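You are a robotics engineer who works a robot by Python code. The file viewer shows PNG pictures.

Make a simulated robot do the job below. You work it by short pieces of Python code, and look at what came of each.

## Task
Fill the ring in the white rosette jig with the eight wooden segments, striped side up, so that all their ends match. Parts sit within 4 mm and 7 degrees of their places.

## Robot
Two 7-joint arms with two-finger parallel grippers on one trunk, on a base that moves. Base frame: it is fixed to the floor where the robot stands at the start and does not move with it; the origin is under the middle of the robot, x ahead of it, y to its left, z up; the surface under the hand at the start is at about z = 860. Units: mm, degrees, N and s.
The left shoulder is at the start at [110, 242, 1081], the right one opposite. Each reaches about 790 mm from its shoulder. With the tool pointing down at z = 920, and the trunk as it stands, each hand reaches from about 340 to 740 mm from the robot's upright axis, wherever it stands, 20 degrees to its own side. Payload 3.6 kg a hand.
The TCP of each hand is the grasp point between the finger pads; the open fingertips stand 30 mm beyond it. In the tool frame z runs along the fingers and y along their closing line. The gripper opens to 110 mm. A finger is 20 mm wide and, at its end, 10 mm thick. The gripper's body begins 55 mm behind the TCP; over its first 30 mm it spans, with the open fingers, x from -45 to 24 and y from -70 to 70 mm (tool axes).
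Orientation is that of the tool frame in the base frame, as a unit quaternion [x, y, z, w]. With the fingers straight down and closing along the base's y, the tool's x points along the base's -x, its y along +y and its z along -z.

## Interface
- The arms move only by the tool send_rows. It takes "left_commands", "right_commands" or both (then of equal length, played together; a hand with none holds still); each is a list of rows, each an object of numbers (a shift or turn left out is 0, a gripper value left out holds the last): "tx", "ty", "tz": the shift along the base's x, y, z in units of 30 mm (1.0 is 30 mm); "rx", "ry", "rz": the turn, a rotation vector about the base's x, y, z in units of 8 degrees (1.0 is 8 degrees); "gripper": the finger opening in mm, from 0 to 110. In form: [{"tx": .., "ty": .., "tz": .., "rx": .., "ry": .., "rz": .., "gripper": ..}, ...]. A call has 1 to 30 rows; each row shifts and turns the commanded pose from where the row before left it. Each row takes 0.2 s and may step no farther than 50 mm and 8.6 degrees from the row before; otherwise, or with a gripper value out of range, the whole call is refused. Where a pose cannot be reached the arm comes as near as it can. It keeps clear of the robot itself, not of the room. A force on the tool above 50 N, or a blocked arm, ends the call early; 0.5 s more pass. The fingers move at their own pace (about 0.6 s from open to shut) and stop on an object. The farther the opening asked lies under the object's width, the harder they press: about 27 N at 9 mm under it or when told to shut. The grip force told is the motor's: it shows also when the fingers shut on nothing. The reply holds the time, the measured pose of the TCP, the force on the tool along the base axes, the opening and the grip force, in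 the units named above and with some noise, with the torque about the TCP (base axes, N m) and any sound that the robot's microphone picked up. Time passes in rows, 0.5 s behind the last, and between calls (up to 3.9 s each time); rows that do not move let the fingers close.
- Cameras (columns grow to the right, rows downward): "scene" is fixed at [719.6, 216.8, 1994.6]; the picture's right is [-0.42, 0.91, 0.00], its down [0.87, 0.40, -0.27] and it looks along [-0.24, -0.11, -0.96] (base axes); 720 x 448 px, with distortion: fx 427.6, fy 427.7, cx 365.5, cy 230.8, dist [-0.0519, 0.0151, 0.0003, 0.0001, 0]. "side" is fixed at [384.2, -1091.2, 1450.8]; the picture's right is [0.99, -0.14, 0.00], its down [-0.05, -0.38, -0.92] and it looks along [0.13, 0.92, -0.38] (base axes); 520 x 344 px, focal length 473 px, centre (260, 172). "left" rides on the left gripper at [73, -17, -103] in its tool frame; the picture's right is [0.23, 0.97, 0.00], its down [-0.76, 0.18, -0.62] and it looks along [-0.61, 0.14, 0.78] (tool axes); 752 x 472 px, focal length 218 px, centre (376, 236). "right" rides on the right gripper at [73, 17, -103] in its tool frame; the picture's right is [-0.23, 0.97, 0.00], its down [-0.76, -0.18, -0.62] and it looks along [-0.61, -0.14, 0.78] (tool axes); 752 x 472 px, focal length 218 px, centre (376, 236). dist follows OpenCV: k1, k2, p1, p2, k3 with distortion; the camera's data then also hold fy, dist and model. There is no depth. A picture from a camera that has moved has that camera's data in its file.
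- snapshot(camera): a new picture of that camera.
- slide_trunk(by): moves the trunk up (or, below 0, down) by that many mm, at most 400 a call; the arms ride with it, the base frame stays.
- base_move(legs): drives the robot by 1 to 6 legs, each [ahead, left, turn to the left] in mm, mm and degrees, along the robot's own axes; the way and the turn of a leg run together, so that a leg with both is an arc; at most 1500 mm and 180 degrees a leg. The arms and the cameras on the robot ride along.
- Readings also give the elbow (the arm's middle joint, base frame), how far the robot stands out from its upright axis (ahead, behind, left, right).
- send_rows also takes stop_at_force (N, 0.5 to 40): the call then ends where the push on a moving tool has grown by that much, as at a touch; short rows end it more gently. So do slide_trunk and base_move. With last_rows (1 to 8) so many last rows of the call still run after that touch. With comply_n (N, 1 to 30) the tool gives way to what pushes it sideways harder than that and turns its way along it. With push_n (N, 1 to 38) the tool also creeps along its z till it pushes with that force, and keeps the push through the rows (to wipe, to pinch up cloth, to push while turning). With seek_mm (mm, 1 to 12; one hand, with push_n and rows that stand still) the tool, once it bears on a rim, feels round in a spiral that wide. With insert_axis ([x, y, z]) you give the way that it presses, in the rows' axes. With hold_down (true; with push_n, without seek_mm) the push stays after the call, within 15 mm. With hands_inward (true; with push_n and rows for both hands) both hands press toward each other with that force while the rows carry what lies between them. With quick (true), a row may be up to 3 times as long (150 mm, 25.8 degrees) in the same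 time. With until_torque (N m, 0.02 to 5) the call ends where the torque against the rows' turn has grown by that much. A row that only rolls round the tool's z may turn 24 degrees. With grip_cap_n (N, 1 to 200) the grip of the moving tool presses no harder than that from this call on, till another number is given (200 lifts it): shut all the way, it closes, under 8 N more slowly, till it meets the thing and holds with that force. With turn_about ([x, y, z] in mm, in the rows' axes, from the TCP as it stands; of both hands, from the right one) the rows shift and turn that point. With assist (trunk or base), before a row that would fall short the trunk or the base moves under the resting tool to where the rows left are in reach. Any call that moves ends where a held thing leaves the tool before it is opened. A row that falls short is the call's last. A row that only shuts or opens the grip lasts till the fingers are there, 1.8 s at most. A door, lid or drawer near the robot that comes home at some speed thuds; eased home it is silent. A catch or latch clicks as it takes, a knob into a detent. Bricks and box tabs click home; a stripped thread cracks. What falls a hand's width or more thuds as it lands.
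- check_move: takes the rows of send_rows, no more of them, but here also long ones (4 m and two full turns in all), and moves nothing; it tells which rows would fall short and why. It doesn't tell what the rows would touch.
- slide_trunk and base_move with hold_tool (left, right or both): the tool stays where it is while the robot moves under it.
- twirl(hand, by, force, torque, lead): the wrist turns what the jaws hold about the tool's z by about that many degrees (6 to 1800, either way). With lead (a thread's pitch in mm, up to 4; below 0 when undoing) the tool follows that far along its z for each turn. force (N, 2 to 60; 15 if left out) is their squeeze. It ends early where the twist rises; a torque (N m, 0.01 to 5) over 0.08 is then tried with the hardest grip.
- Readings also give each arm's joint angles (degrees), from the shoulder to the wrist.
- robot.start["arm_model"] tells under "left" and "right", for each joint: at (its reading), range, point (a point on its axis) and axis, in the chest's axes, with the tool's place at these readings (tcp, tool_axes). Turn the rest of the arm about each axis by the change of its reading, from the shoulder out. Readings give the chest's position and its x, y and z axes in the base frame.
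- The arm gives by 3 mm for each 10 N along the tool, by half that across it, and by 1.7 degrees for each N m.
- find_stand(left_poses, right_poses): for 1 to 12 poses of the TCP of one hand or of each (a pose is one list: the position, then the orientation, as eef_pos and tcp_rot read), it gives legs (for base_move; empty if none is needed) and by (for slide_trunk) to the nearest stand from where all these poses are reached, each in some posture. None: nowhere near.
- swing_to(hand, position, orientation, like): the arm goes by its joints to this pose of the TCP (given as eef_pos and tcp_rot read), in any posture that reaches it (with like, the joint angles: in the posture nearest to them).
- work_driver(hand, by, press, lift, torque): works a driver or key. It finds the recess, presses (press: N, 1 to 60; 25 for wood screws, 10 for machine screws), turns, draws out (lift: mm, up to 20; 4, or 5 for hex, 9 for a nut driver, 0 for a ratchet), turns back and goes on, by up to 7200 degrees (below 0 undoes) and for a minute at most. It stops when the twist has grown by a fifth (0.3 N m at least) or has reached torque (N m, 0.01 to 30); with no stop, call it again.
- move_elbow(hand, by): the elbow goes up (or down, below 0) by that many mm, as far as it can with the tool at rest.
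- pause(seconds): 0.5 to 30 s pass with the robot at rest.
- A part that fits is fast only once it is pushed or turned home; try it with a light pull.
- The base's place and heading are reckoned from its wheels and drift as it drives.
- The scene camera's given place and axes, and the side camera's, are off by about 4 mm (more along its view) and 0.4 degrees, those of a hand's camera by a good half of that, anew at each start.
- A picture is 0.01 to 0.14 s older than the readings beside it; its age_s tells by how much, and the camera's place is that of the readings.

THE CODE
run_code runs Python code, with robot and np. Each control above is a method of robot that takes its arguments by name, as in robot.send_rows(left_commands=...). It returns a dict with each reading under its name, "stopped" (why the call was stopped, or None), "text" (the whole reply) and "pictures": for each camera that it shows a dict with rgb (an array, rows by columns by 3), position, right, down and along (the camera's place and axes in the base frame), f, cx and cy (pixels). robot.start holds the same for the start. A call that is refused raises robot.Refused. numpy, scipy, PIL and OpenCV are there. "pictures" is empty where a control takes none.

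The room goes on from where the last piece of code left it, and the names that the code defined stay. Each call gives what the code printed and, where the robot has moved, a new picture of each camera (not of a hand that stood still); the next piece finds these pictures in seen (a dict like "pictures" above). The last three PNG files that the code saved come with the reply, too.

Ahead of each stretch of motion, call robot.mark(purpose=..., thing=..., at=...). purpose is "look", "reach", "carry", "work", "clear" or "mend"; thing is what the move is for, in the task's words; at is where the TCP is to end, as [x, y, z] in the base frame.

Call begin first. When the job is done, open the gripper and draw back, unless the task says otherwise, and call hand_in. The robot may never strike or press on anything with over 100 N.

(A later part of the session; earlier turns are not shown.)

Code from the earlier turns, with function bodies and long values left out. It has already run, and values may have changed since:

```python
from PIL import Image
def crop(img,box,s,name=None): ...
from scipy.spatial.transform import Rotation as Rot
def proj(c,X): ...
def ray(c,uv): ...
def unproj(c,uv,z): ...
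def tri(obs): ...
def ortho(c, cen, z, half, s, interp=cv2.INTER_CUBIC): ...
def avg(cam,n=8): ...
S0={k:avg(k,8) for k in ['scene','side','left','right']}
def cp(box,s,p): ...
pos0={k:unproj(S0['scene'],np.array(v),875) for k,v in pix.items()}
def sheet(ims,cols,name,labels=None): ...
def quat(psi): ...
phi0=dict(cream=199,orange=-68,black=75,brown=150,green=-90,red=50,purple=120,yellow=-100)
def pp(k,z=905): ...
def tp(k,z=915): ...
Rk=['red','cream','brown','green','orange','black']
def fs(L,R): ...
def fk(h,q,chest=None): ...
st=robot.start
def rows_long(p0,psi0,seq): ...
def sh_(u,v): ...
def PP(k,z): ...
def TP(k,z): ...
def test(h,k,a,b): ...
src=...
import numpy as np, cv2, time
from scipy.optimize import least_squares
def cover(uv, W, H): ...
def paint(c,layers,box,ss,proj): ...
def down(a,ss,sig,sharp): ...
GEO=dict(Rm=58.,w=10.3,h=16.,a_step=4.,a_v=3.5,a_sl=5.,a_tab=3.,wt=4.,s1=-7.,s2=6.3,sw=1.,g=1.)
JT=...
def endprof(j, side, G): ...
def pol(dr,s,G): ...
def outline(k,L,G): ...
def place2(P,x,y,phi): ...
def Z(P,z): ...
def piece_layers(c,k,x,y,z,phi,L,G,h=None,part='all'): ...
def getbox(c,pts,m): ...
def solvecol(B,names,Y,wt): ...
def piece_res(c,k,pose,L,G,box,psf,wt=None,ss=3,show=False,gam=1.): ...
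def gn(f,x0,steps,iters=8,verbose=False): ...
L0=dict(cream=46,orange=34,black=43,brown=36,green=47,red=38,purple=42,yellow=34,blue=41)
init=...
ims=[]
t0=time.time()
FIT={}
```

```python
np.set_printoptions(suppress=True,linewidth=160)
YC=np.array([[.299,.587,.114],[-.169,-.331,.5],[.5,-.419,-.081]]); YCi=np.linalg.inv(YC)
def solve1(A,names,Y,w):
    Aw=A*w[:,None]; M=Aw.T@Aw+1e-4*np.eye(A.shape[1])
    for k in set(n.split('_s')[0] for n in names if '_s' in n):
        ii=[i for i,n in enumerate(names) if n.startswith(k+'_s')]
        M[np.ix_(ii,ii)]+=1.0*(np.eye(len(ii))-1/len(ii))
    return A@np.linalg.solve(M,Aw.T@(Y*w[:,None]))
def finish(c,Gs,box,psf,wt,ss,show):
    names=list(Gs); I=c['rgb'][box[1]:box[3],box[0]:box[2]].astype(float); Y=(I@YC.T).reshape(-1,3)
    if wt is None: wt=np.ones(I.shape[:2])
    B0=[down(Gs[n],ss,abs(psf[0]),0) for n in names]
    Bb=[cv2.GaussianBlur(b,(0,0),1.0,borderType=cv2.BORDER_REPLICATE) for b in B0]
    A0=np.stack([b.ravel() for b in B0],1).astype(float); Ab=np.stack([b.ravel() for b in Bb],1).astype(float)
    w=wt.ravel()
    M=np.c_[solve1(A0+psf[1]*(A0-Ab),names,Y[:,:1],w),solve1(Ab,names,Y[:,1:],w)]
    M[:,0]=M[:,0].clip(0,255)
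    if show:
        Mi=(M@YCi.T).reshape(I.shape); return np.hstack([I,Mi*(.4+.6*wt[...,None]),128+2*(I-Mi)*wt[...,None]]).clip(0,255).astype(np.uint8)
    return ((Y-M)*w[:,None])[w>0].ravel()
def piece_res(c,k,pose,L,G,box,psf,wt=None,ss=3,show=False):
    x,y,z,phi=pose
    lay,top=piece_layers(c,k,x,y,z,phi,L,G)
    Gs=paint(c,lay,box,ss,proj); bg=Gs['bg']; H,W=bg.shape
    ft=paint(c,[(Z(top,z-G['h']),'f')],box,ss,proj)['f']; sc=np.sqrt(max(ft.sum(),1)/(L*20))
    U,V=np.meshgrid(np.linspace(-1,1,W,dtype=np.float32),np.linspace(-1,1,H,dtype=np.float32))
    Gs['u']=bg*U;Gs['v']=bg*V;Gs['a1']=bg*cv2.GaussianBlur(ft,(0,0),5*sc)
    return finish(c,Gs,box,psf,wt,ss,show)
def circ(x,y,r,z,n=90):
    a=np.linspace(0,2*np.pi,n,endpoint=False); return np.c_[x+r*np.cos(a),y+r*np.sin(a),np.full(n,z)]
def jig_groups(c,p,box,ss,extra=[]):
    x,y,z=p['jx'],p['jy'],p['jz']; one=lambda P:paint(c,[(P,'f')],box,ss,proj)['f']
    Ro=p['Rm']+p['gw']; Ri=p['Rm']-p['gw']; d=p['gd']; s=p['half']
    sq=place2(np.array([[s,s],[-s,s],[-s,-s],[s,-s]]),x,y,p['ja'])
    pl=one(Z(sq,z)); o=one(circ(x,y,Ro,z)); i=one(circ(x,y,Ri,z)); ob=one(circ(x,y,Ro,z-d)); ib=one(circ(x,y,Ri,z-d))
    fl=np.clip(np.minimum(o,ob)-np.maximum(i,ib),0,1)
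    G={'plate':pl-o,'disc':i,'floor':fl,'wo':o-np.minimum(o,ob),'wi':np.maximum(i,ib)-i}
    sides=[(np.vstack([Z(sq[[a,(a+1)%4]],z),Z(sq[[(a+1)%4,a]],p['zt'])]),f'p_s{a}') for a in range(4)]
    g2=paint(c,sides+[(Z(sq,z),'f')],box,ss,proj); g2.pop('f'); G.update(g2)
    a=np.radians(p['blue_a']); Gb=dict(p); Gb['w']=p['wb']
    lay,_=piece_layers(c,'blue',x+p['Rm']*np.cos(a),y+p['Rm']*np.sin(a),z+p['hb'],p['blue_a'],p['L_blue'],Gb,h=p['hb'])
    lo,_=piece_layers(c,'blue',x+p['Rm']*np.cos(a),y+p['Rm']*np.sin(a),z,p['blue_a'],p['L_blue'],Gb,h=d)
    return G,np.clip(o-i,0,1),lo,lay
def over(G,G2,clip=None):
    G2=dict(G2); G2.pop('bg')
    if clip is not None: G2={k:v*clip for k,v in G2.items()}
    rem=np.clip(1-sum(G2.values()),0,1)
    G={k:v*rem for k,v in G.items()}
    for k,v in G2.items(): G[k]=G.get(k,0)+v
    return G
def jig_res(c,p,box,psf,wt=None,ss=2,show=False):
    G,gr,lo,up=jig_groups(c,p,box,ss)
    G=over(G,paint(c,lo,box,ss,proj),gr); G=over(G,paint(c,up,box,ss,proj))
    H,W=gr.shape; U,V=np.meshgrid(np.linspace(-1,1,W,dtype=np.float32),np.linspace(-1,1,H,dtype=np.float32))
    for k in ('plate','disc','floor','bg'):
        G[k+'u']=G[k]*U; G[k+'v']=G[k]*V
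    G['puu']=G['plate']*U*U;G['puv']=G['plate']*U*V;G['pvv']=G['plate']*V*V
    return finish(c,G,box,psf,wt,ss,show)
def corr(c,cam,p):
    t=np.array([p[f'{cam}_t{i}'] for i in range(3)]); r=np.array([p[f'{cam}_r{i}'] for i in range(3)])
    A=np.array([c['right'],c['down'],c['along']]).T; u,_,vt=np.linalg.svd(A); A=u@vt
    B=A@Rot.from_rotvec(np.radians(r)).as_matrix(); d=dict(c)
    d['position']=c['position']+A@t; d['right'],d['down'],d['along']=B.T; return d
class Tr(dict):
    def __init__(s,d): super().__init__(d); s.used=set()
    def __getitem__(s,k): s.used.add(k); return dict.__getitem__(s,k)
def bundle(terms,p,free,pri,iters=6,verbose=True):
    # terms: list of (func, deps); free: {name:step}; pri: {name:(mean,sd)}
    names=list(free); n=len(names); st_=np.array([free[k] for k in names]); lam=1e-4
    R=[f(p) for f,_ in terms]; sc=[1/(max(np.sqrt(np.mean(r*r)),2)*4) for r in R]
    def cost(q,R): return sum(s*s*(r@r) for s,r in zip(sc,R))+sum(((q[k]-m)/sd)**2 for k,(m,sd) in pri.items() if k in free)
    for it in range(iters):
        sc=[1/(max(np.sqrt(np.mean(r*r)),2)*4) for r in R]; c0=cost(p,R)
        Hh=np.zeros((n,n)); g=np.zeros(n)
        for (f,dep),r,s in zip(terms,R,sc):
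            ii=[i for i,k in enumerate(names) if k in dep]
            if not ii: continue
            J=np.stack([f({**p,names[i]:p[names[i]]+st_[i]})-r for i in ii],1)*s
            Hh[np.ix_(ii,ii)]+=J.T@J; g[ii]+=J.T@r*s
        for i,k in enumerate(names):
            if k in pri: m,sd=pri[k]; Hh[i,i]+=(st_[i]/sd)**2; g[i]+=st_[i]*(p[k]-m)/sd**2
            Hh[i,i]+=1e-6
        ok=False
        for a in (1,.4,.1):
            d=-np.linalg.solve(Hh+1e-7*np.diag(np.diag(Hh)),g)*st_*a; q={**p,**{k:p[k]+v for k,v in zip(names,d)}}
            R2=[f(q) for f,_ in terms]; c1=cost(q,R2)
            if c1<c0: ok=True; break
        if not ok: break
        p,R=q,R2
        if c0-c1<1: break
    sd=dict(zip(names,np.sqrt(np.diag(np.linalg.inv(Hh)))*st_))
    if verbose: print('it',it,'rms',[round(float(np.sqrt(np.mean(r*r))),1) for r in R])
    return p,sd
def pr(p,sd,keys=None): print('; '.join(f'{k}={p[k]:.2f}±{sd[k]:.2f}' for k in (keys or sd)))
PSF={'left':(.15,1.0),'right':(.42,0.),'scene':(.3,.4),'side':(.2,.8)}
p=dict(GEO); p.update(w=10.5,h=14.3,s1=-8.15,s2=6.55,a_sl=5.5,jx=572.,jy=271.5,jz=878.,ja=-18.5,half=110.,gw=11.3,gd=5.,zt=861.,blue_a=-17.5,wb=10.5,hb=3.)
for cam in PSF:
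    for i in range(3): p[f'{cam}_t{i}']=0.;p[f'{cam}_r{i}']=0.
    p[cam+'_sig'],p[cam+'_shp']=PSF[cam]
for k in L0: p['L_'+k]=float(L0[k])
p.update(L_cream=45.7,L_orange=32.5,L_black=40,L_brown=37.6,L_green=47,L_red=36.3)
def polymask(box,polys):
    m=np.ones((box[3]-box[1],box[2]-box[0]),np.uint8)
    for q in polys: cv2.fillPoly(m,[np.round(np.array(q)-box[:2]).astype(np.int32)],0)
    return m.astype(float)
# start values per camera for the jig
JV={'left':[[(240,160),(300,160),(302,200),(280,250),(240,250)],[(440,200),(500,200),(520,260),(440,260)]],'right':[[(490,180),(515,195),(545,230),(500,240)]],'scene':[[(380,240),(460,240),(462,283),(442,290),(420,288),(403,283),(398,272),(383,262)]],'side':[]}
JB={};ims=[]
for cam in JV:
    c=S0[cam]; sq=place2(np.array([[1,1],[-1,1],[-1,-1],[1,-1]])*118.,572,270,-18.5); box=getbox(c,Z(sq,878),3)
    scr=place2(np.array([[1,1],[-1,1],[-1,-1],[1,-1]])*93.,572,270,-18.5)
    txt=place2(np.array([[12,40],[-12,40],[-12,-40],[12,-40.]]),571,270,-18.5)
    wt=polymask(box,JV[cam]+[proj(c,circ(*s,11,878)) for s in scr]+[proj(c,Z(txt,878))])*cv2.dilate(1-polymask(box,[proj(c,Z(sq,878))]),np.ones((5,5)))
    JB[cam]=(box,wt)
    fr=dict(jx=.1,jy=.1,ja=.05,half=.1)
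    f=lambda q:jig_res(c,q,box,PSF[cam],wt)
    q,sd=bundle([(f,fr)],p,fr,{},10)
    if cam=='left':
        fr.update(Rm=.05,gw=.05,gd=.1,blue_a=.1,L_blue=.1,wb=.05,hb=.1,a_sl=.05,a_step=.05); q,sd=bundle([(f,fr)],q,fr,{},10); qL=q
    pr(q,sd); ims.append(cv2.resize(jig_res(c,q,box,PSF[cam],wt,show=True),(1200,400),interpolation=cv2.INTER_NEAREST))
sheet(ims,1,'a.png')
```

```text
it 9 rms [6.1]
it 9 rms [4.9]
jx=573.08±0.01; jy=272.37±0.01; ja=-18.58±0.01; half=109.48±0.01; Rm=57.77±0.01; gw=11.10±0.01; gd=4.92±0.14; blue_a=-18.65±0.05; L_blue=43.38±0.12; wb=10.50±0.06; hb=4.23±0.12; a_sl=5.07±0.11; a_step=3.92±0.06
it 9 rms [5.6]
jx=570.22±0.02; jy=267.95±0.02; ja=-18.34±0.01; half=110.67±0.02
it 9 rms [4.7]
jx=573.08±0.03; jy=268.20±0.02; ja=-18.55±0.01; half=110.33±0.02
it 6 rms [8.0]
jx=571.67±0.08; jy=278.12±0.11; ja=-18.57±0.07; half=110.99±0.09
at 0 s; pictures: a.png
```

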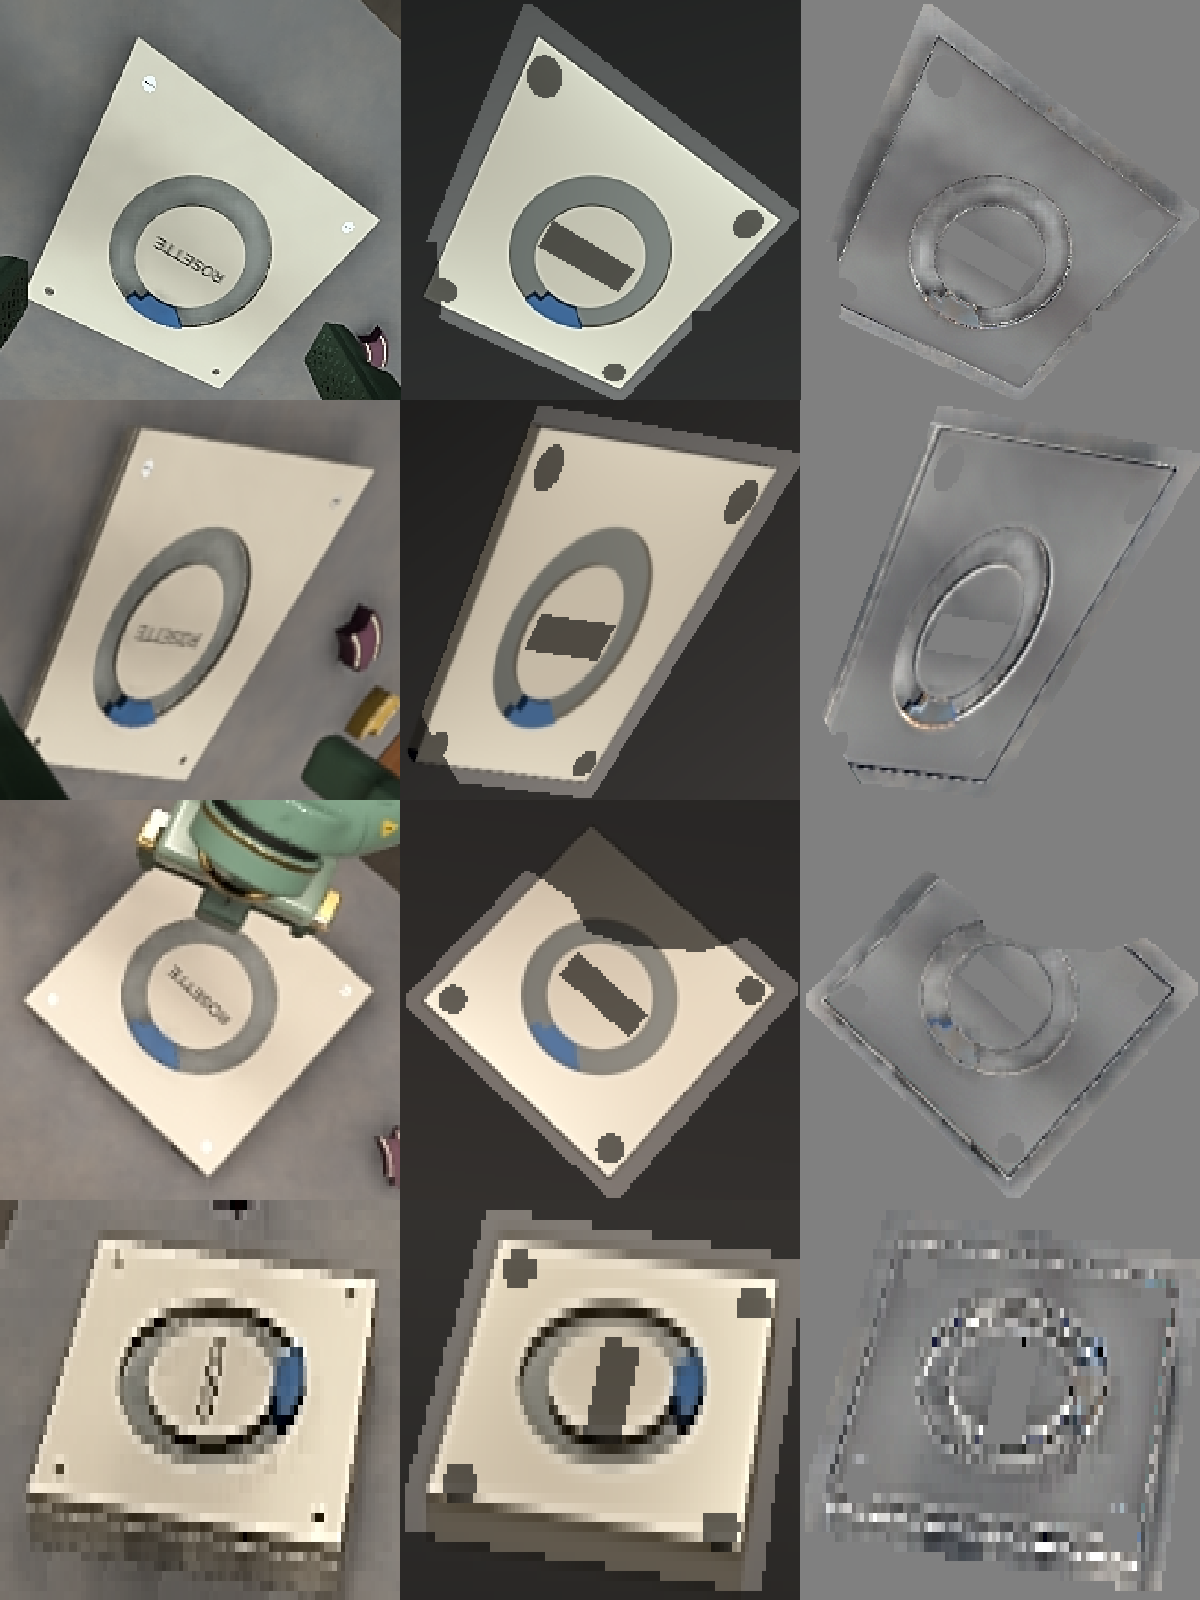

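```python
p=dict(qL); p.update(half=110.,Rm=58.)
for k in phi0:
    src_=[v for (cam,kk),v in FIT.items() if kk==k]
    if src_: v=np.mean([s[:3] for s in src_],0)
    else: v=[pos0[k][0]-1,pos0[k][1]+1,phi0[k]]
    p[k+'_x'],p[k+'_y'],p[k+'_a']=map(float,v)
def camkeys(cam): return [f'{cam}_{a}{i}' for a in 'tr' for i in range(3)]
def shapekeys(k): return ['L_'+k,'w','h','s1','s2','sw','Rm','g']+[{'sl':'a_sl','v':'a_v','st':'a_step','tab':'a_tab'}[j[:-1]] for j in JT[k] if j!='0']+(['wt'] if any('tab' in j for j in JT[k]) else [])
JK=['jx','jy','jz','ja','half','Rm','gw','gd','blue_a','L_blue','wb','hb','a_sl','a_step','zt']
def pterm(c,cam,k,p,wt=None,m=5):
    _,top=piece_layers(c,k,p[k+'_x'],p[k+'_y'],876,p[k+'_a'],p['L_'+k],p); box=getbox(corr(c,cam,p),np.vstack([Z(top,p['zt']+p['h']),Z(top,p['zt'])]),m)
    w=None if wt is None else wt[box[1]:box[3],box[0]:box[2]]
    ss=3 if (box[2]-box[0])<50 else 2
    f=lambda q,show=False:piece_res(corr(c,cam,q),k,(q[k+'_x'],q[k+'_y'],q['zt']+q['h'],q[k+'_a']),q['L_'+k],q,box,(q[cam+'_sig'],q[cam+'_shp']),w,ss,show=show)
    return f,set(camkeys(cam)+shapekeys(k)+[k+'_x',k+'_y',k+'_a','zt',cam+'_sig',cam+'_shp'])
def jterm(c,cam,box,wt):
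    f=lambda q,show=False:jig_res(corr(c,cam,q),q,box,(q[cam+'_sig'],q[cam+'_shp']),wt,show=show)
    return f,set(camkeys(cam)+JK+[cam+'_sig',cam+'_shp'])
PRI={}
for cam in PSF:
    hand=cam in('left','right')
    for i in range(3): PRI[f'{cam}_t{i}']=(0,(1.6 if hand else 3)*(1.5 if i==2 else 1)); PRI[f'{cam}_r{i}']=(0,.2 if hand else .35)
PRI.update(g=(1,.5),wt=(4,1),zt=(860,5))
def stp(k): return .01 if k[-3:-1]=='_r' else .02 if k.endswith(('sig','shp')) else .05
TJ=[jterm(S0[cam],cam,*JB[cam]) for cam in JB]
fr={k:stp(k) for cam in PSF for k in camkeys(cam)}; fr.update({k:.05 for k in ['jx','jy','jz','ja','half']})
t0=time.time()
# point-level start for the cameras
obs=[]
for (cam,k),v in FIT.items(): obs.append((cam,k,proj(S0[cam],[v[0],v[1],876])))
def fp(q): return np.concatenate([(proj(corr(S0[cam],cam,q),[q[k+'_x'],q[k+'_y'],q['zt']+q['h']])-uv)*30 for cam,k,uv in obs]+[np.zeros(20000)])
fr.update({k+s:.05 for k in Rk for s in('_x','_y')}); fr['zt']=.05
p,sd=bundle(TJ+[(fp,set(fr))],p,fr,PRI,8); pr(p,sd); print(time.time()-t0)
views=[(cam,k) for cam,k in FIT]+[('right','purple'),('right','yellow'),('right','green')]+[(cam,k) for cam in('scene','side') for k in phi0]
TPc=[pterm(S0[cam],cam,k,p,m=(1 if (cam,k)==('right','yellow') else 3)) for cam,k in views]
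fr={k+s:.1 for k in phi0 for s in('_x','_y','_a')}; fr.update({'L_'+k:.1 for k in phi0})
p,sd=bundle(TPc,p,fr,PRI,6)
allk=sorted(set().union(*[d for _,d in TJ+TPc])); fr={k:stp(k) for k in allk}
p,sd=bundle(TJ+TPc,p,fr,PRI,6); pr(p,sd); print(time.time()-t0)
print('sum L',sum(p['L_'+k] for k in L0),2*np.pi*p['Rm'])
sheet([cv2.resize(f(p,True),(480,160),interpolation=cv2.INTER_NEAREST) for f,_ in TPc],3,'a.png')
```

```text
it 7 rms [4.8, 6.6, 4.6, 7.9, 0.6]
left_t0=1.55±0.10; left_t1=0.49±0.04; left_t2=-0.15±0.06; left_r0=0.24±0.01; left_r1=-0.12±0.02; left_r2=-0.23±0.01; right_t0=4.67±0.10; right_t1=0.73±0.15; right_t2=4.79±0.09; right_r0=-0.00±0.01; right_r1=0.17±0.01; right_r2=-0.19±0.01; scene_t0=-3.63±0.09; scene_t1=0.09±0.08; scene_t2=6.33±0.21; scene_r0=-0.14±0.00; scene_r1=0.41±0.00; scene_r2=-0.18±0.02; side_t0=-1.74±0.32; side_t1=4.39±0.15; side_t2=9.19±1.16; side_r0=0.02±0.01; side_r1=0.12±0.01; side_r2=-0.08±0.04; jx=572.46±0.06; jy=272.67±0.02; jz=876.00±0.07; ja=-18.47±0.01; half=109.95±0.01; red_x=703.92±0.62; red_y=-109.08±0.56; cream_x=340.03±0.31; cream_y=-13.47±0.37; brown_x=530.52±0.28; brown_y=-85.51±0.33; green_x=677.98±0.55; green_y=-260.70±0.66; orange_x=409.24±0.43; orange_y=-141.55±0.45; black_x=509.69±0.62; black_y=-258.00±0.59; zt=865.64±0.26
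9.598517656326294
it 5 rms [3.4, 3.1, 4.6, 9.9, 9.5, 5.9, 7.0, 7.4, 16.4, 8.0, 11.1, 4.8, 11.7, 7.8, 9.3, 8.6, 12.6, 4.5, 17.7, 14.0, 24.3, 19.9, 14.0, 20.5, 16.2, 17.7]
it 1 rms [4.8, 5.7, 4.2, 8.0, 3.6, 3.0, 4.6, 9.3, 8.9, 5.5, 6.2, 6.3, 16.1, 6.8, 10.6, 4.6, 10.8, 6.9, 8.8, 8.2, 12.4, 4.6, 17.7, 14.0, 24.1, 19.9, 13.9, 20.4, 16.6, 17.6]
L_black=39.11±0.49; L_blue=43.56±0.10; L_brown=36.52±0.11; L_cream=45.09±0.15; L_green=47.42±0.13; L_orange=31.59±0.24; L_purple=43.06±0.45; L_red=36.10±0.29; L_yellow=30.83±0.32; Rm=58.02±0.01; a_sl=5.18±0.07; a_step=3.89±0.04; a_tab=3.35±0.13; a_v=3.59±0.07; black_a=74.12±0.36; black_x=510.50±0.26; black_y=-258.62±0.16; blue_a=-18.57±0.05; brown_a=151.24±0.10; brown_x=531.51±0.08; brown_y=-85.21±0.08; cream_a=204.56±0.12; cream_x=340.14±0.09; cream_y=-13.37±0.10; g=0.17±0.16; gd=4.45±0.09; green_a=-90.58±0.08; green_x=678.78±0.12; green_y=-260.91±0.08; gw=11.13±0.01; h=14.25±0.07; half=110.02±0.02; hb=4.57±0.11; ja=-18.43±0.01; jx=572.42±0.06; jy=272.66±0.02; jz=875.93±0.07; left_r0=0.26±0.01; left_r1=-0.09±0.00; left_r2=-0.26±0.01; left_shp=0.82±0.03; left_sig=0.14±0.03; left_t0=1.42±0.04; left_t1=0.60±0.04; left_t2=-0.30±0.06; orange_a=-68.57±0.29; orange_x=409.54±0.14; orange_y=-141.54±0.12; purple_a=120.12±0.28; purple_x=622.92±0.21; purple_y=474.28±0.19; red_a=49.46±0.17; red_x=704.38±0.15; red_y=-109.23±0.11; right_r0=-0.01±0.01; right_r1=0.20±0.01; right_r2=-0.20±0.01; right_shp=0.00±0.07; right_sig=0.63±0.03; right_t0=4.77±0.09; right_t1=0.81±0.11; right_t2=4.83±0.08; s1=-7.98±0.03; s2=6.68±0.03; scene_r0=-0.13±0.00; scene_r1=0.42±0.00; scene_r2=-0.20±0.01; scene_shp=0.53±0.06; scene_sig=0.47±0.02; scene_t0=-3.82±0.09; scene_t1=0.20±0.08; scene_t2=5.84±0.21; side_r0=0.03±0.00; side_r1=0.11±0.01; side_r2=-0.09±0.03; side_shp=0.55±0.07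; side_sig=0.07±3.88; side_t0=-1.57±0.32; side_t1=4.57±0.11; side_t2=7.86±0.64; sw=0.74±0.03; w=10.62±0.03; wb=10.43±0.06; wt=4.30±0.14; yellow_a=-105.18±0.46; yellow_x=699.37±0.17; yellow_y=537.56±0.13; zt=865.57±0.11
19.826884746551514
sum L 353.2788796169937 364.5316255434287
at 0 s; pictures: a.png
```

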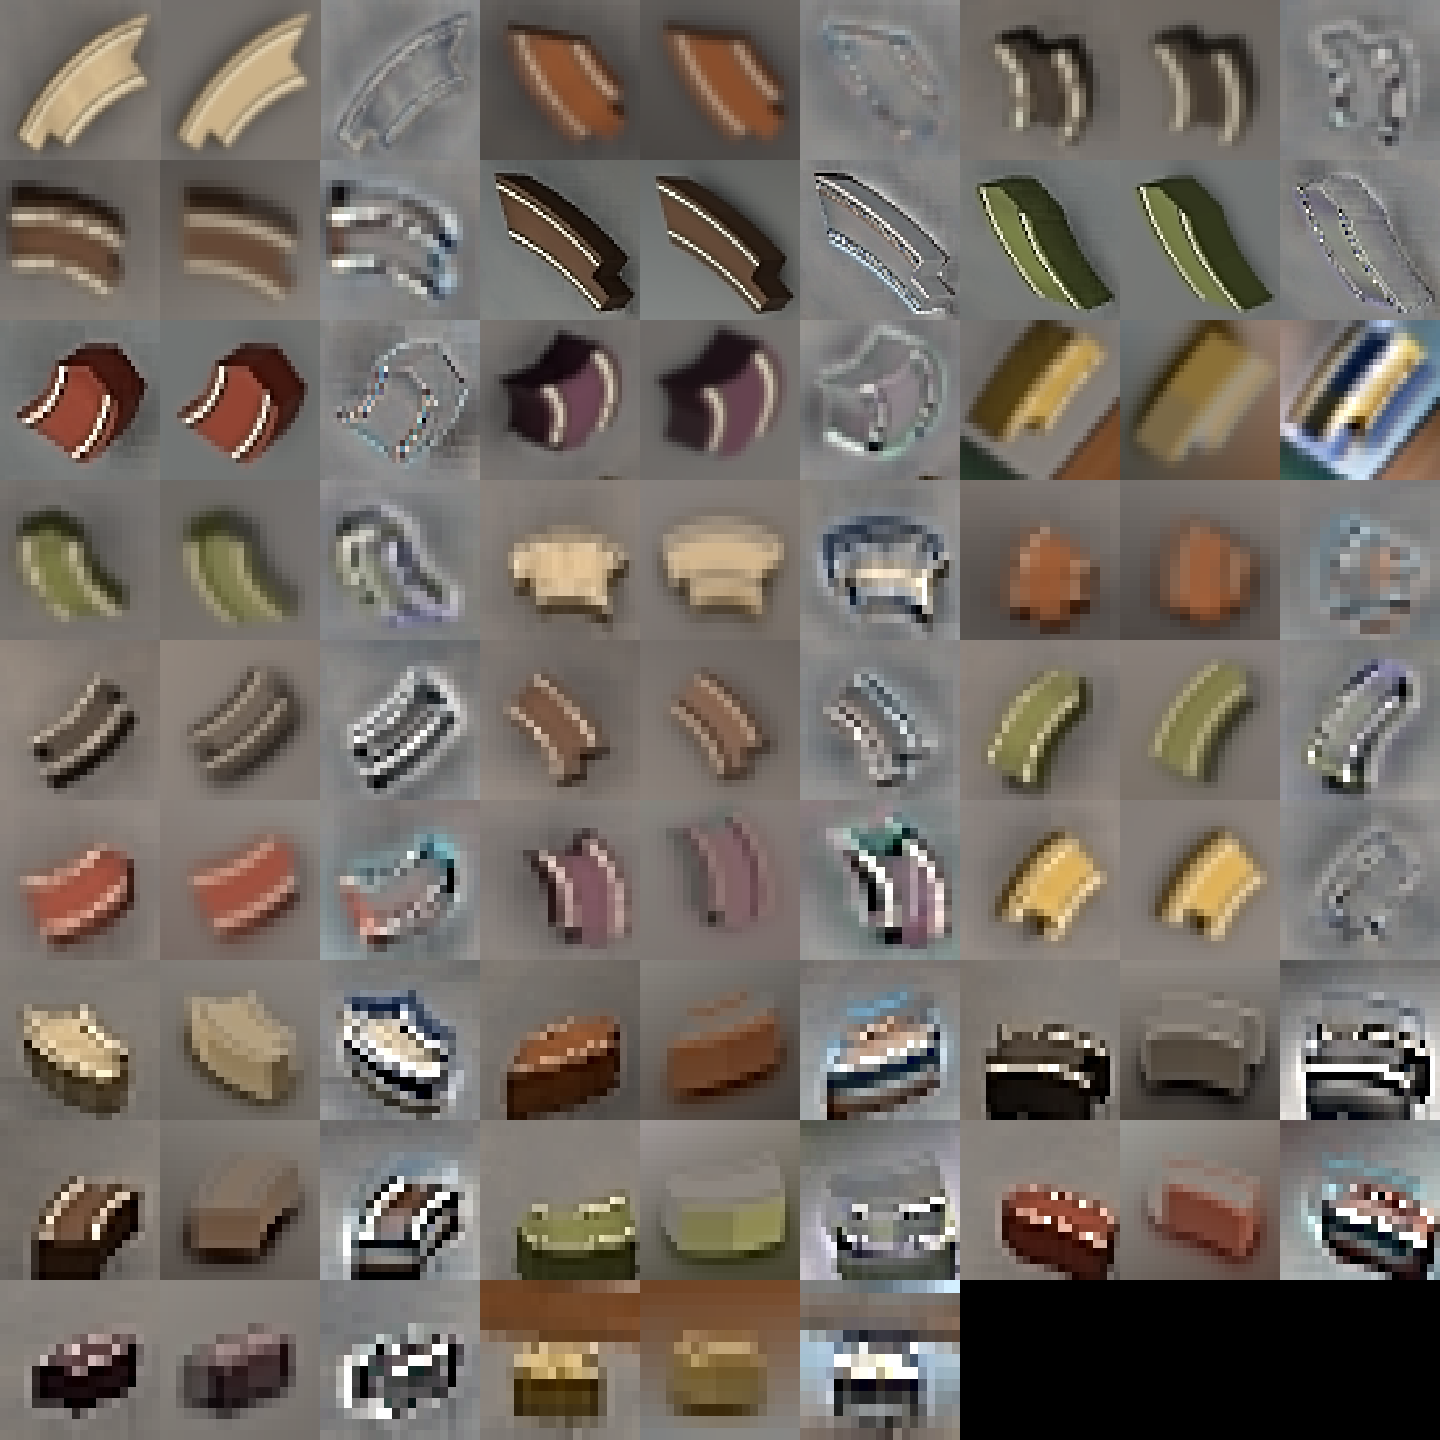

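```python
def zero_cams(p):
    q=dict(p)
    for cam in PSF:
        for k in camkeys(cam): q[k]=0.
    return q
p=zero_cams(p); p.update(zt=860.,jz=877.,h=14.4,g=1.,w=10.5,right_sig=.45)
OBS=[]  # (cam, picture, thing, local points, pixels, sd)
LEN={k:[] for k in phi0}
def gridinit(f,q,k,rng=9,st=1.5):
    best=None
    for dx in np.arange(-rng,rng+.1,st):
        for dy in np.arange(-rng,rng+.1,st):
            qq={**q,k+'_x':q[k+'_x']+dx,k+'_y':q[k+'_y']+dy}; r=f(qq); s=r@r
            if best is None or s<best[0]: best=(s,qq)
    return best[1]
ims=[]
LP=np.array([[0,-15.],[0,15.]])
for cam,k in views:
    if (cam,k)==('right','yellow'): continue
    q=dict(p); c=S0[cam]
    if (cam,k) in FIT:
        v=FIT[cam,k]; X=unproj(c,proj(c,[v[0],v[1],876]),874.4); q[k+'_x'],q[k+'_y']=X[:2]
    else:
        f,_=pterm(c,cam,k,q,m=5); q=gridinit(f,q,k,12,2)
    T=pterm(c,cam,k,q,m=3); fr={k+'_x':.1,k+'_y':.1,k+'_a':.1,'L_'+k:.1}
    q,sd=bundle([T],q,fr,{},10,False); print(cam,end=' '); pr(q,sd)
    OBS.append((cam,c,k,LP,proj(c,Z(place2(LP,q[k+'_x'],q[k+'_y'],q[k+'_a']),874.4)),.2))
    ims.append(cv2.resize(T[0](q,True),(480,160),interpolation=cv2.INTER_NEAREST))
sheet(ims,3,'a.png')
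JP=np.array([[80,80],[-80,80],[-80,-80],[80,-80],[0,0.]])
for cam in JB:
    c=S0[cam]; q=dict(p); T=jterm(c,cam,*JB[cam])
    fr={k:stp(k) for k in camkeys(cam)+['jx','jy','jz','ja']}
    q,sd=bundle([T],q,fr,PRI,15)
    OBS.append((cam,c,'jig',JP,proj(corr(c,cam,q),Z(place2(JP,q['jx'],q['jy'],q['ja']),q['jz'])),.15))
def ptbundle(p,OBS,names,PRI):
    def res(x,parts=False):
        q={**p,**dict(zip(names,x))}; R=[]
        for cam,c,k,lp,uv,s in OBS:
            if k=='jig': X=Z(place2(lp*q['half']/110,q['jx'],q['jy'],q['ja']),q['jz'])
            else: X=Z(place2(lp,q[k+'_x'],q[k+'_y'],q[k+'_a']),q['zt']+q['h'])
            R.append(((proj(corr(c,cam,q),X)-uv)/s).ravel())
        if parts: return R
        return np.concatenate(R+[[(q[k]-PRI[k][0])/PRI[k][1] for k in names if k in PRI]])
    s=least_squares(res,[p[k] for k in names],x_scale='jac')
    print([round(float(np.sqrt(np.mean(r*r))),1) for r in res(s.x,True)])
    return {**p,**dict(zip(names,s.x))},dict(zip(names,np.sqrt(np.diag(np.linalg.inv(s.jac.T@s.jac)))))
names=[k for cam in PSF for k in camkeys(cam)]+['jx','jy','jz','ja','half','zt']+[k+s for k in phi0 for s in('_x','_y','_a')]
p1,sd=ptbundle(p,OBS,names,PRI); pr(p1,sd)
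```

```text
right cream_x=336.20±0.04; cream_y=-15.43±0.07; cream_a=204.49±0.11; L_cream=45.87±0.15
right orange_x=406.49±0.09; orange_y=-146.68±0.09; orange_a=-68.51±0.27; L_orange=32.20±0.23
right black_x=509.01±0.27; black_y=-266.96±0.14; black_a=73.96±0.37; L_black=39.72±0.57
right brown_x=528.84±0.16; brown_y=-94.27±0.17; brown_a=151.87±0.32; L_brown=38.00±0.38
left brown_x=531.74±0.02; brown_y=-87.95±0.03; brown_a=150.76±0.06; L_brown=37.77±0.07
left green_x=680.92±0.06; green_y=-266.05±0.02; green_a=-90.93±0.08; L_green=47.96±0.12
left red_x=707.74±0.11; red_y=-113.83±0.10; red_a=49.26±0.16; L_red=36.57±0.31
right purple_x=626.00±0.10; purple_y=479.98±0.10; purple_a=121.21±0.18; L_purple=40.23±0.27
right green_x=678.58±0.34; green_y=-272.65±0.18; green_a=-90.49±0.45; L_green=47.02±0.69
scene cream_x=339.14±0.13; cream_y=-15.39±0.17; cream_a=204.35±0.34; L_cream=45.99±0.37
scene orange_x=408.97±0.39; orange_y=-147.26±0.31; orange_a=-68.81±0.97; L_orange=31.94±0.90
scene black_x=511.92±0.19; black_y=-267.36±0.18; black_a=73.60±0.35; L_black=40.17±0.39
scene brown_x=531.16±0.25; brown_y=-94.15±0.36; brown_a=151.36±0.57; L_brown=38.48±0.83
scene green_x=682.24±0.30; green_y=-273.89±0.18; green_a=-91.05±0.48; L_green=47.52±0.63
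scene red_x=708.56±0.24; red_y=-119.79±0.24; red_a=48.32±0.57; L_red=36.59±0.62
scene purple_x=629.82±0.19; purple_y=479.52±0.14; purple_a=120.89±0.36; L_purple=40.21±0.42
scene yellow_x=700.66±0.16; yellow_y=534.88±0.13; yellow_a=-105.18±0.48; L_yellow=31.21±0.34
side cream_x=335.07±0.14; cream_y=-7.57±0.28; cream_a=204.44±0.45; L_cream=46.91±0.63
side orange_x=407.01±0.16; orange_y=-140.57±0.16; orange_a=-68.05±0.68; L_orange=32.65±0.35
side black_x=510.52±0.14; black_y=-264.49±0.13; black_a=73.63±0.50; L_black=40.03±0.31
side brown_x=530.55±0.15; brown_y=-87.43±0.25; brown_a=151.13±0.35; L_brown=37.80±0.54
side green_x=682.39±0.17; green_y=-269.79±0.09; green_a=-91.14±0.34; L_green=48.01±0.32
side red_x=709.27±0.22; red_y=-114.56±0.39; red_a=48.93±0.95; L_red=37.60±0.53
side purple_x=629.05±0.31; purple_y=493.79±0.64; purple_a=119.44±1.17; L_purple=39.63±0.80
side yellow_x=701.39±0.55; yellow_y=551.89±0.39; yellow_a=-104.79±1.81; L_yellow=30.74±1.14
it 12 rms [4.8]
it 14 rms [3.7]
it 14 rms [4.1]
it 8 rms [7.8]
[0.2, 0.2, 0.2, 0.8, 0.8, 0.3, 0.3, 0.2, 0.1, 0.3, 0.5, 0.5, 0.8, 0.4, 0.4, 0.2, 0.2, 0.5, 0.7, 0.7, 0.4, 0.3, 0.4, 0.5, 0.4, 0.1, 0.5, 0.6, 0.4]
left_t0=-1.42±1.21; left_t1=-0.57±1.16; left_t2=-1.27±1.47; left_r0=0.17±0.11; left_r1=-0.12±0.08; left_r2=-0.13±0.08; right_t0=1.07±1.15; right_t1=0.83±1.13; right_t2=-0.18±1.41; right_r0=-0.07±0.08; right_r1=-0.07±0.08; right_r2=0.01±0.08; scene_t0=1.48±2.36; scene_t1=-0.59±2.41; scene_t2=-2.29±2.28; scene_r0=-0.01±0.12; scene_r1=0.00±0.12; scene_r2=-0.05±0.10; side_t0=-0.58±2.10; side_t1=2.46±1.57; side_t2=4.77±2.81; side_r0=-0.09±0.04; side_r1=0.08±0.09; side_r2=-0.09±0.07; jx=572.18±1.47; jy=269.72±1.34; jz=875.93±1.57; ja=-18.55±0.11; half=110.07±0.28; zt=858.85±1.57; cream_x=337.45±1.27; cream_y=-14.61±1.14; cream_a=204.45±0.58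; orange_x=408.08±1.26; orange_y=-146.52±1.19; orange_a=-68.53±0.73; black_x=511.10±1.31; black_y=-267.62±1.33; black_a=73.81±0.83; brown_x=530.94±1.29; brown_y=-93.58±1.17; brown_a=151.00±0.53; green_x=681.76±1.45; green_y=-273.56±1.43; green_a=-90.52±0.56; red_x=708.33±1.47; red_y=-119.26±1.30; red_a=49.07±0.61; purple_x=628.74±1.71; purple_y=482.20±1.76; purple_a=121.04±0.59; yellow_x=699.96±1.85; yellow_y=537.66±1.92; yellow_a=-105.11±1.26
at 0 s; pictures: a.png
```

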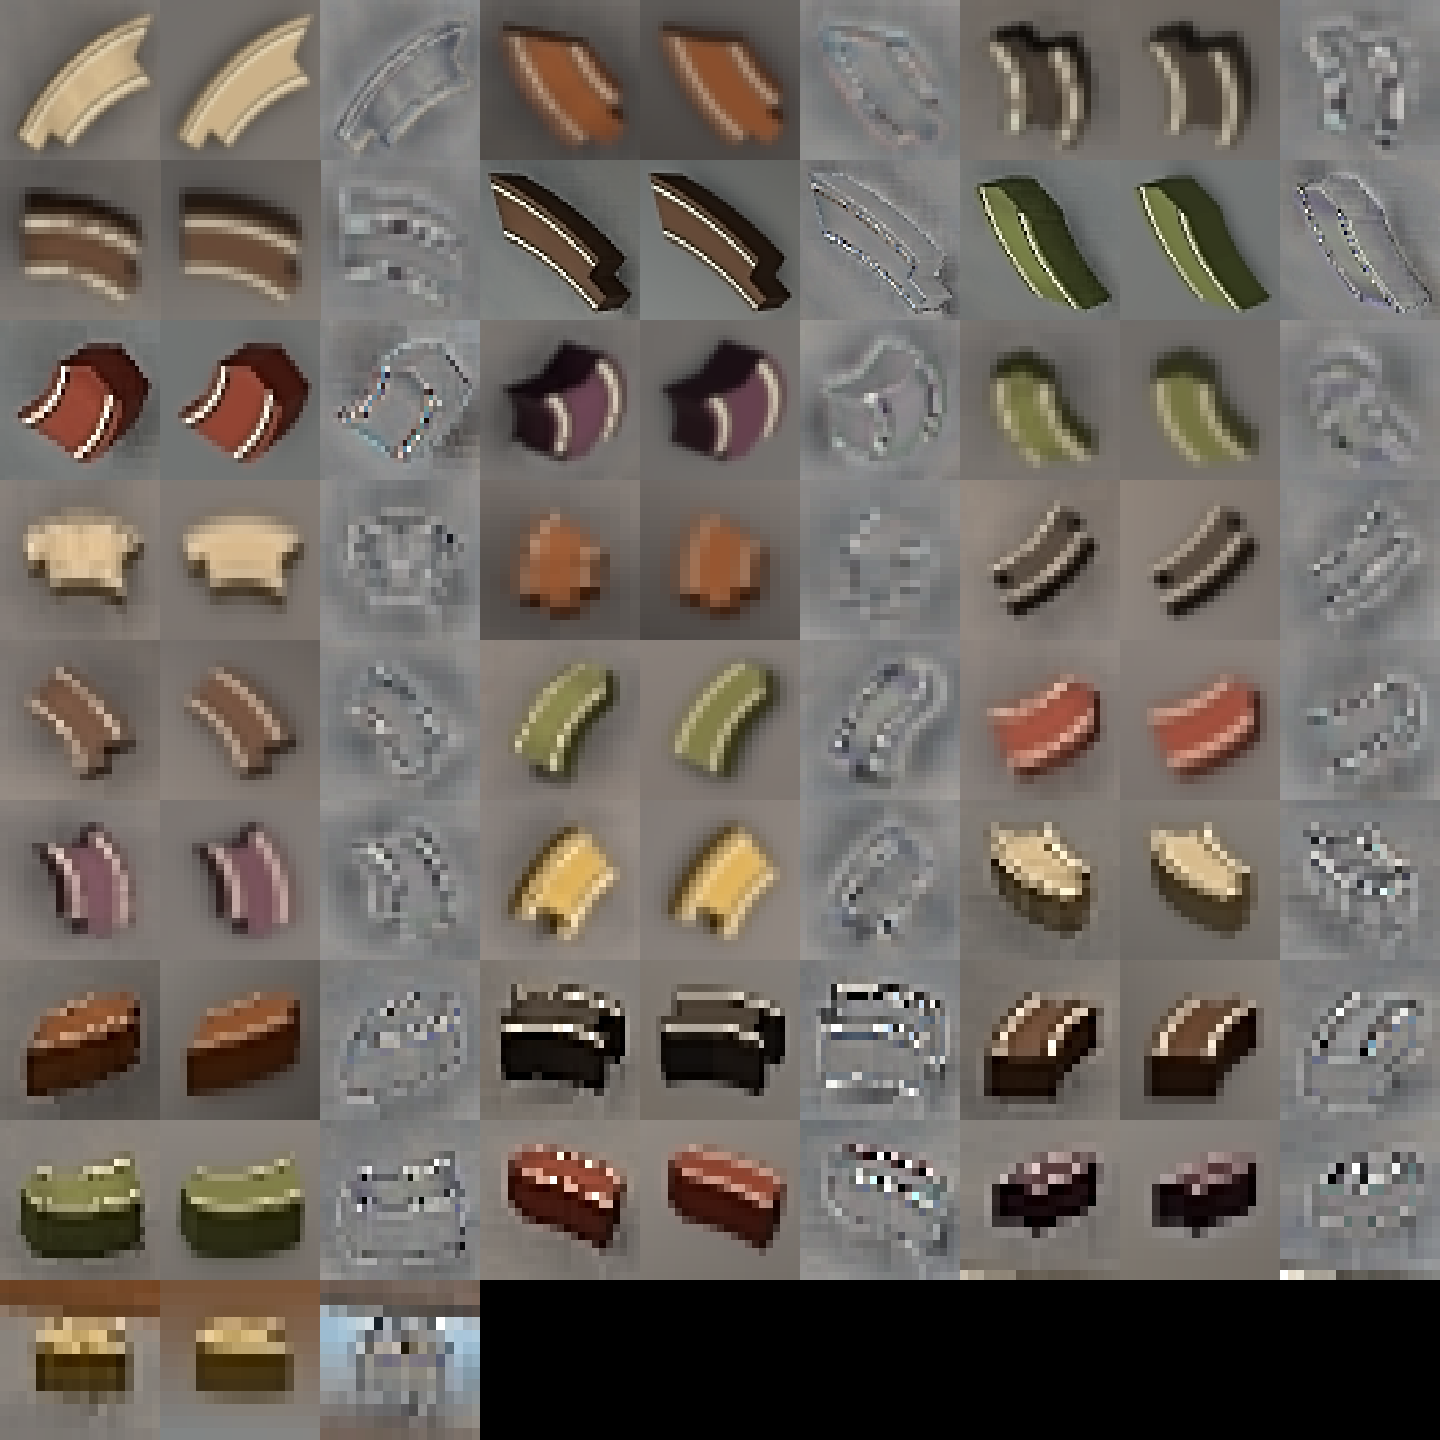

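```python
views=[v for v in views if v not in [('right','yellow'),('side','yellow')]]
TPc=[pterm(S0[cam],cam,k,p1,m=3) for cam,k in views]
allk=sorted(set().union(*[d for _,d in TJ+TPc])); fr={k:stp(k) for k in allk if k not in camkeys('left')}
p2,sd=bundle(TJ+TPc,p1,fr,PRI,8); pr(p2,sd,[k for k in sd if k.startswith(('L_','a_')) or '_' not in k or k.endswith(('sig','shp')) or k=='blue_a'])
print('gap',(2*np.pi*p2['Rm']-sum(p2['L_'+k] for k in L0))/9)
def mount(h):
    s=1 if h=='left' else -1; az=np.radians(13.17); el=np.arcsin(.6221)
    r=np.array([s*np.sin(az),np.cos(az),0]); al=np.array([-np.sin(el)*np.cos(az),s*np.sin(el)*np.sin(az),np.cos(el)])
    return np.array([73.,-s*17.1,-102.7]),np.array([r,np.cross(al,r),al]).T
MT={h:mount(h) for h in('left','right')}
def toolpose(c,h):
    A=np.array([c['right'],c['down'],c['along']]).T; u,_,vt=np.linalg.svd(A); A=u@vt
    R=A@MT[h][1].T; return c['position']-R@MT[h][0],R
def draw(c,polys,box,s,cols=None):
    im=np.array(crop(c['rgb'],box,s))
    for i,P in enumerate(polys):
        uv=(proj(c,P)+.5-box[:2])*s-.5
        cv2.polylines(im,[np.round(uv*16).astype(np.int32)],True,cols[i] if cols else (255,0,255),1,cv2.LINE_AA,4)
    return im
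ims=[]
for h in('left','right'):
    c=S0[h]; t,R=toolpose(c,h); print(h,t,st[h+'_eef_pos'],R.round(4))
    cc=corr(c,h,p1); cc['rgb']=(255*(c['rgb']/255.)**.6).astype(np.uint8)
    for s in(-1,1):
        pad=np.array([[10,55*s,30],[-10,55*s,30],[-10,55*s,-20],[10,55*s,-20.]])@R.T+t
        fr_=np.array([[10,55*s,30],[10,65*s,30],[10,65*s,-20],[10,55*s,-20.]])@R.T+t
        u=proj(cc,pad[0]).astype(int); ims.append(draw(cc,[pad,fr_],(u[0]-45+s*10,u[1]-20,u[0]+45+s*10,u[1]+70),7))
sheet(ims,2,'a.png')
```

```text
it 4 rms [4.8, 3.7, 4.1, 7.5, 3.3, 2.9, 4.7, 4.5, 4.6, 5.5, 6.3, 4.3, 3.6, 4.6, 3.4, 4.1, 4.2, 5.1, 4.6, 4.7, 4.6, 6.0, 5.2, 8.3, 6.2, 6.3, 10.7, 7.5]
L_black=40.12±0.17; L_blue=43.68±0.10; L_brown=38.11±0.06; L_cream=46.19±0.11; L_green=48.29±0.10; L_orange=32.04±0.16; L_purple=40.22±0.21; L_red=37.18±0.20; L_yellow=31.23±0.31; Rm=58.17±0.01; a_sl=5.24±0.06; a_step=3.99±0.02; a_tab=3.29±0.09; a_v=3.54±0.06; blue_a=-18.64±0.05; g=0.20±0.10; gd=4.72±0.07; gw=11.12±0.01; h=14.42±0.05; half=110.23±0.01; hb=4.72±0.10; ja=-18.55±0.00; jx=572.37±0.02; jy=269.79±0.01; jz=875.52±0.04; left_shp=0.86±0.02; left_sig=0.07±0.87; right_shp=0.28±0.04; right_sig=0.54±0.02; s1=-8.10±0.02; s2=6.89±0.02; scene_shp=0.73±0.05; scene_sig=0.44±0.01; side_shp=1.00±0.07; side_sig=-0.00±20.00; sw=0.78±0.01; w=10.79±0.02; wb=10.37±0.05; wt=4.42±0.11; zt=858.43±0.06
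gap 0.9336737005064227
left [ 519.91160073  247.39222219 1105.90695204] [519.0, 247.2, 1106.2] [[-1.     -0.0002  0.0002]
 [-0.0002  1.     -0.0002]
 [-0.0002 -0.0002 -1.    ]]
right [ 393.11796166 -121.71207941 1164.38165283] [393.4, -123.6, 1165.0] [[-1.     -0.0002  0.0001]
 [-0.0002  1.      0.0017]
 [-0.0001  0.0017 -1.    ]]
at 0 s; pictures: a.png
```

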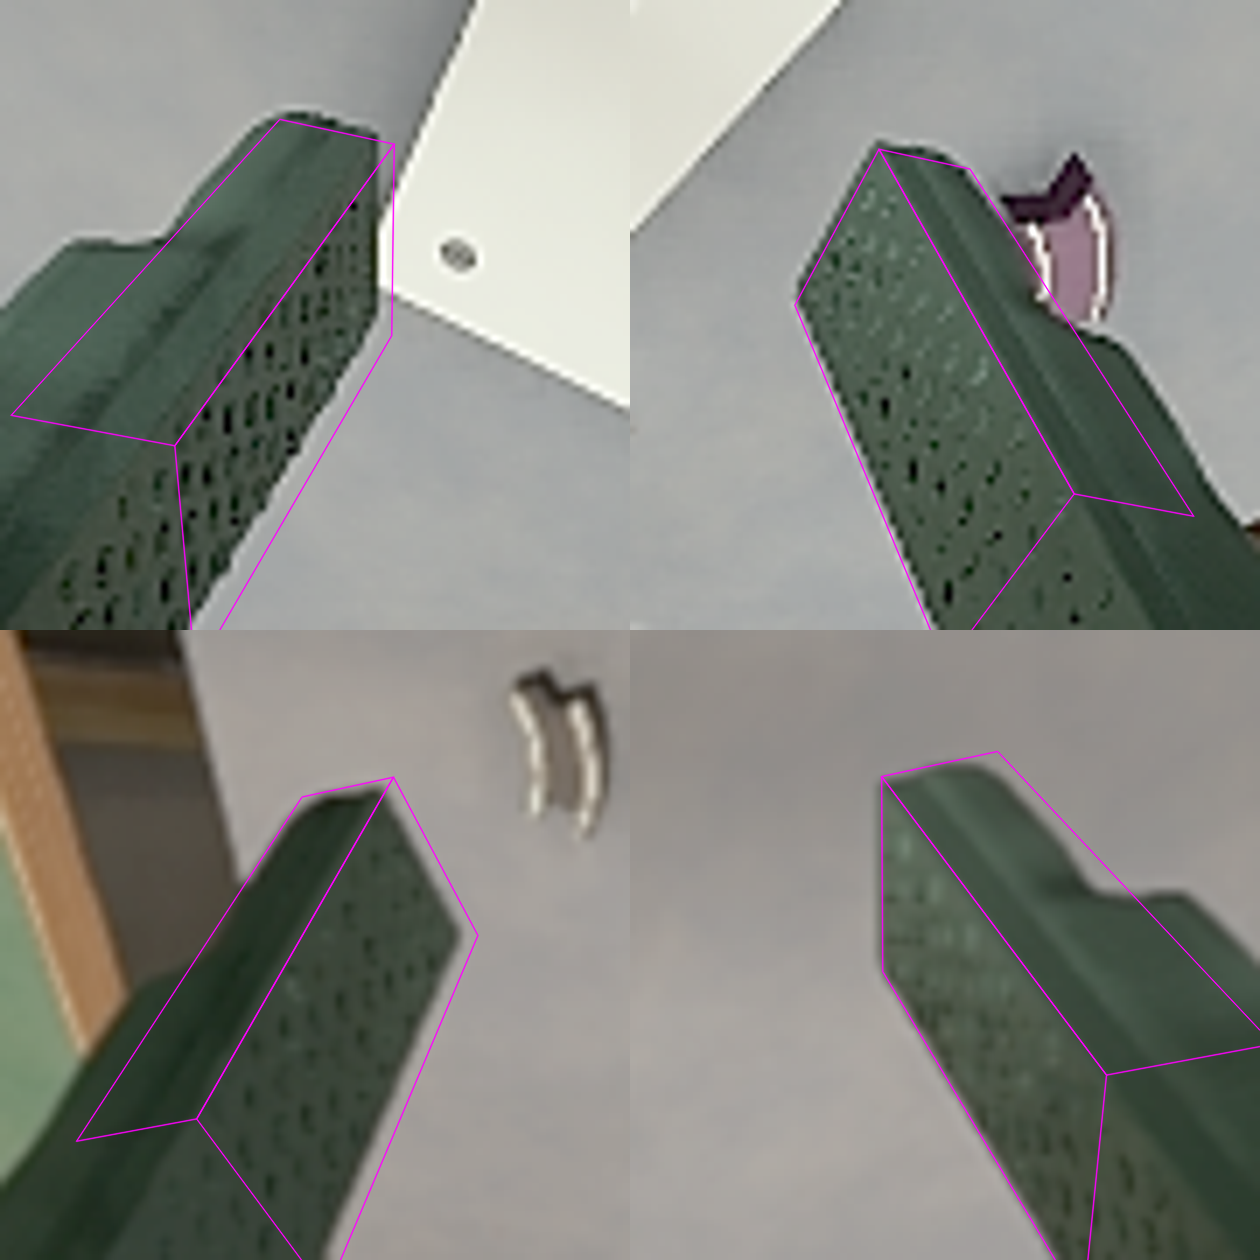

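```python
FO=[]
for h,offs in {'left':[(-15,-9),(-13,-17),(-2,-8),(2,-17)],'right':[(-11,13),(-17,0),(-1,0),(-1,-4)]}.items():
    c=S0[h]; t,R=toolpose(c,h); cc=corr(c,h,p1)
    for (x,y),o in zip([(10,-55),(-10,-55),(10,55),(-10,55)],offs):
        FO.append((h,np.sign(x),np.sign(y),proj(cc,R@np.array([x,y,30.])+t)+np.array(o)/7))
p=dict(p2)
R0=Rot.from_quat([0,1,0,0])
CMD={'left':[np.array([519.3,247.,1106.3]),0.,110.],'right':[np.array([393.3,-123.3,1165.]),0.,110.]}
LOG=[]
def ease(n,a=.25):
    t=(np.arange(n)+.5)/n; v=np.minimum(1,np.minimum(t,1-t)/a); v=np.sin(v*np.pi/2); return np.cumsum(v)/v.sum()
from math import comb
def path(h,p1_,psi1,g1=None,up0=0,up1=0,n=None,vmax=42,gdelay=0):
    p0,psi0,g0=CMD[h]; p1_=np.array(p1_,float); e=np.array([0,0,1.])
    cps=[p0]+([p0+e*up0*.7,p0+e*up0] if up0 else [])+([p1_+e*up1] if up1 else [])+[p1_]; m=len(cps)-1
    u=np.linspace(0,1,400); B=sum(comb(m,i)*((1-u)**(m-i)*u**i)[:,None]*cps[i] for i in range(m+1))
    hz=np.r_[0,np.cumsum(np.linalg.norm(np.diff(B[:,:2],axis=0),axis=1))]; al=np.r_[0,np.cumsum(np.linalg.norm(np.diff(B,axis=0),axis=1))]
    ps=psi0+(psi1-psi0)*(hz/hz[-1] if hz[-1]>5 else u)
    cst=np.r_[0,np.cumsum(np.maximum(np.diff(al)/vmax,np.abs(np.diff(ps))/8.3)+1e-9)]
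    nmin=2
    while np.diff(np.r_[0,ease(nmin,min(.4,4/nmin))]).max()*cst[-1]>1: nmin+=1
    n=max(n or 0,nmin); s=ease(n,min(.4,4/n))*cst[-1]
    Pn=np.stack([np.interp(s,cst,B[:,i]) for i in range(3)],1); A=np.interp(s,cst,ps)
    d=np.diff(np.vstack([p0,Pn]),axis=0)/30; da=np.diff(np.r_[psi0,A])/8
    rows=[dict(tx=float(a[0]),ty=float(a[1]),tz=float(a[2]),rz=float(b)) for a,b in zip(d,da)]
    if g1 is not None: rows[min(gdelay,n-1)]['gripper']=float(g1)
    return rows
def send(check=True,**kw):
    global last
    hs={h:kw.pop(h) for h in('left','right') if h in kw}; args={h+'_commands':r for h,r in hs.items()}
    if check:
        t=robot.check_move(**args)['text']
        if 'every row is in reach' not in t: print('NOT SENT',t); return None
    r=robot.send_rows(**args,**kw); last=r
    for h,rows in hs.items():
        CMD[h][0]=CMD[h][0]+30*np.array([sum(x.get(k,0) for x in rows) for k in('tx','ty','tz')]); CMD[h][1]+=8*sum(x.get('rz',0) for x in rows)
        for x in rows: CMD[h][2]=x.get('gripper',CMD[h][2])
        Rn=Rot.from_euler('z',CMD[h][1],degrees=True)*R0
        print(h,'cmd',CMD[h][0].round(2),round(CMD[h][1],2),'| read-cmd',(r[h+'_eef_pos']-CMD[h][0]).round(1),(Rot.from_quat(r[h+'_tcp_rot'])*Rn.inv()).as_rotvec(degrees=True).round(2),end=' ')
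        if h in r['pictures']:
            t,R=toolpose(r['pictures'][h],h); print('| cam-cmd',(t-CMD[h][0]).round(1),(Rot.from_matrix(R)*Rn.inv()).as_rotvec(degrees=True).round(2),end='')
        print('\n   F',r[h+'_ft_force'],'T',r[h+'_torque'],'gap',r[h+'_finger_gap'],r[h+'_gripper_force'],'q',r[h+'_joint angles'])
        LOG.append((h,CMD[h][0].copy(),CMD[h][1],r))
    print('   t',r['time_s'],'stopped',r['stopped'],'chest',r['chest position'],[l for l in r['text'].split('\n') if 'sound' in l.lower() or 'mean' in l.lower()])
    return r
def graspxy(k,s=0,q=None):
    q=q or p; return place2(pol(np.array([-.5]),np.array([s]),q),q[k+'_x'],q[k+'_y'],q[k+'_a'])[0], q[k+'_a']+np.degrees(s/q['Rm'])
xy,a=graspxy('cream'); tgt=[*xy,930.]
rl=path('left',tgt,a-270,46,up1=70,vmax=32); rr=path('right',[590,-385,1110],-40,46,vmax=45)
rr+= [dict(tx=0.)]*(len(rl)-len(rr)); print(len(rl),len(rr))
robot.mark(purpose='reach',thing='cream wooden segment',at=[float(v) for v in tgt])
r=send(left=rl,right=rr)
```

```text
15 15
left cmd [337.73 -14.99 930.  ] -65.7 | read-cmd [1.2 1.2 0. ] [-0.03 -0.25  0.36] 
   F [0.0, -0.7, -0.1] T [-0.03, 0.0, 0.01] gap 46.1 0.1 q [110.3, 9.1, -86.5, 121.6, 132.7, -110.7, 83.2]
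right cmd [ 590. -385. 1110.] -40.0 | read-cmd [-1.8 -0.2  1. ] [ 0.07 -0.15  0.23] 
   F [0.5, -0.1, -0.1] T [0.04, -0.01, 0.03] gap 45.7 0.0 q [143.5, 42.5, -117.9, 61.9, -111.8, 129.1, -171.3]
   t 4.1 stopped None chest [92.7, -0.7, 1085.9] []
at 4 s; pictures: scene, right, left, side
```

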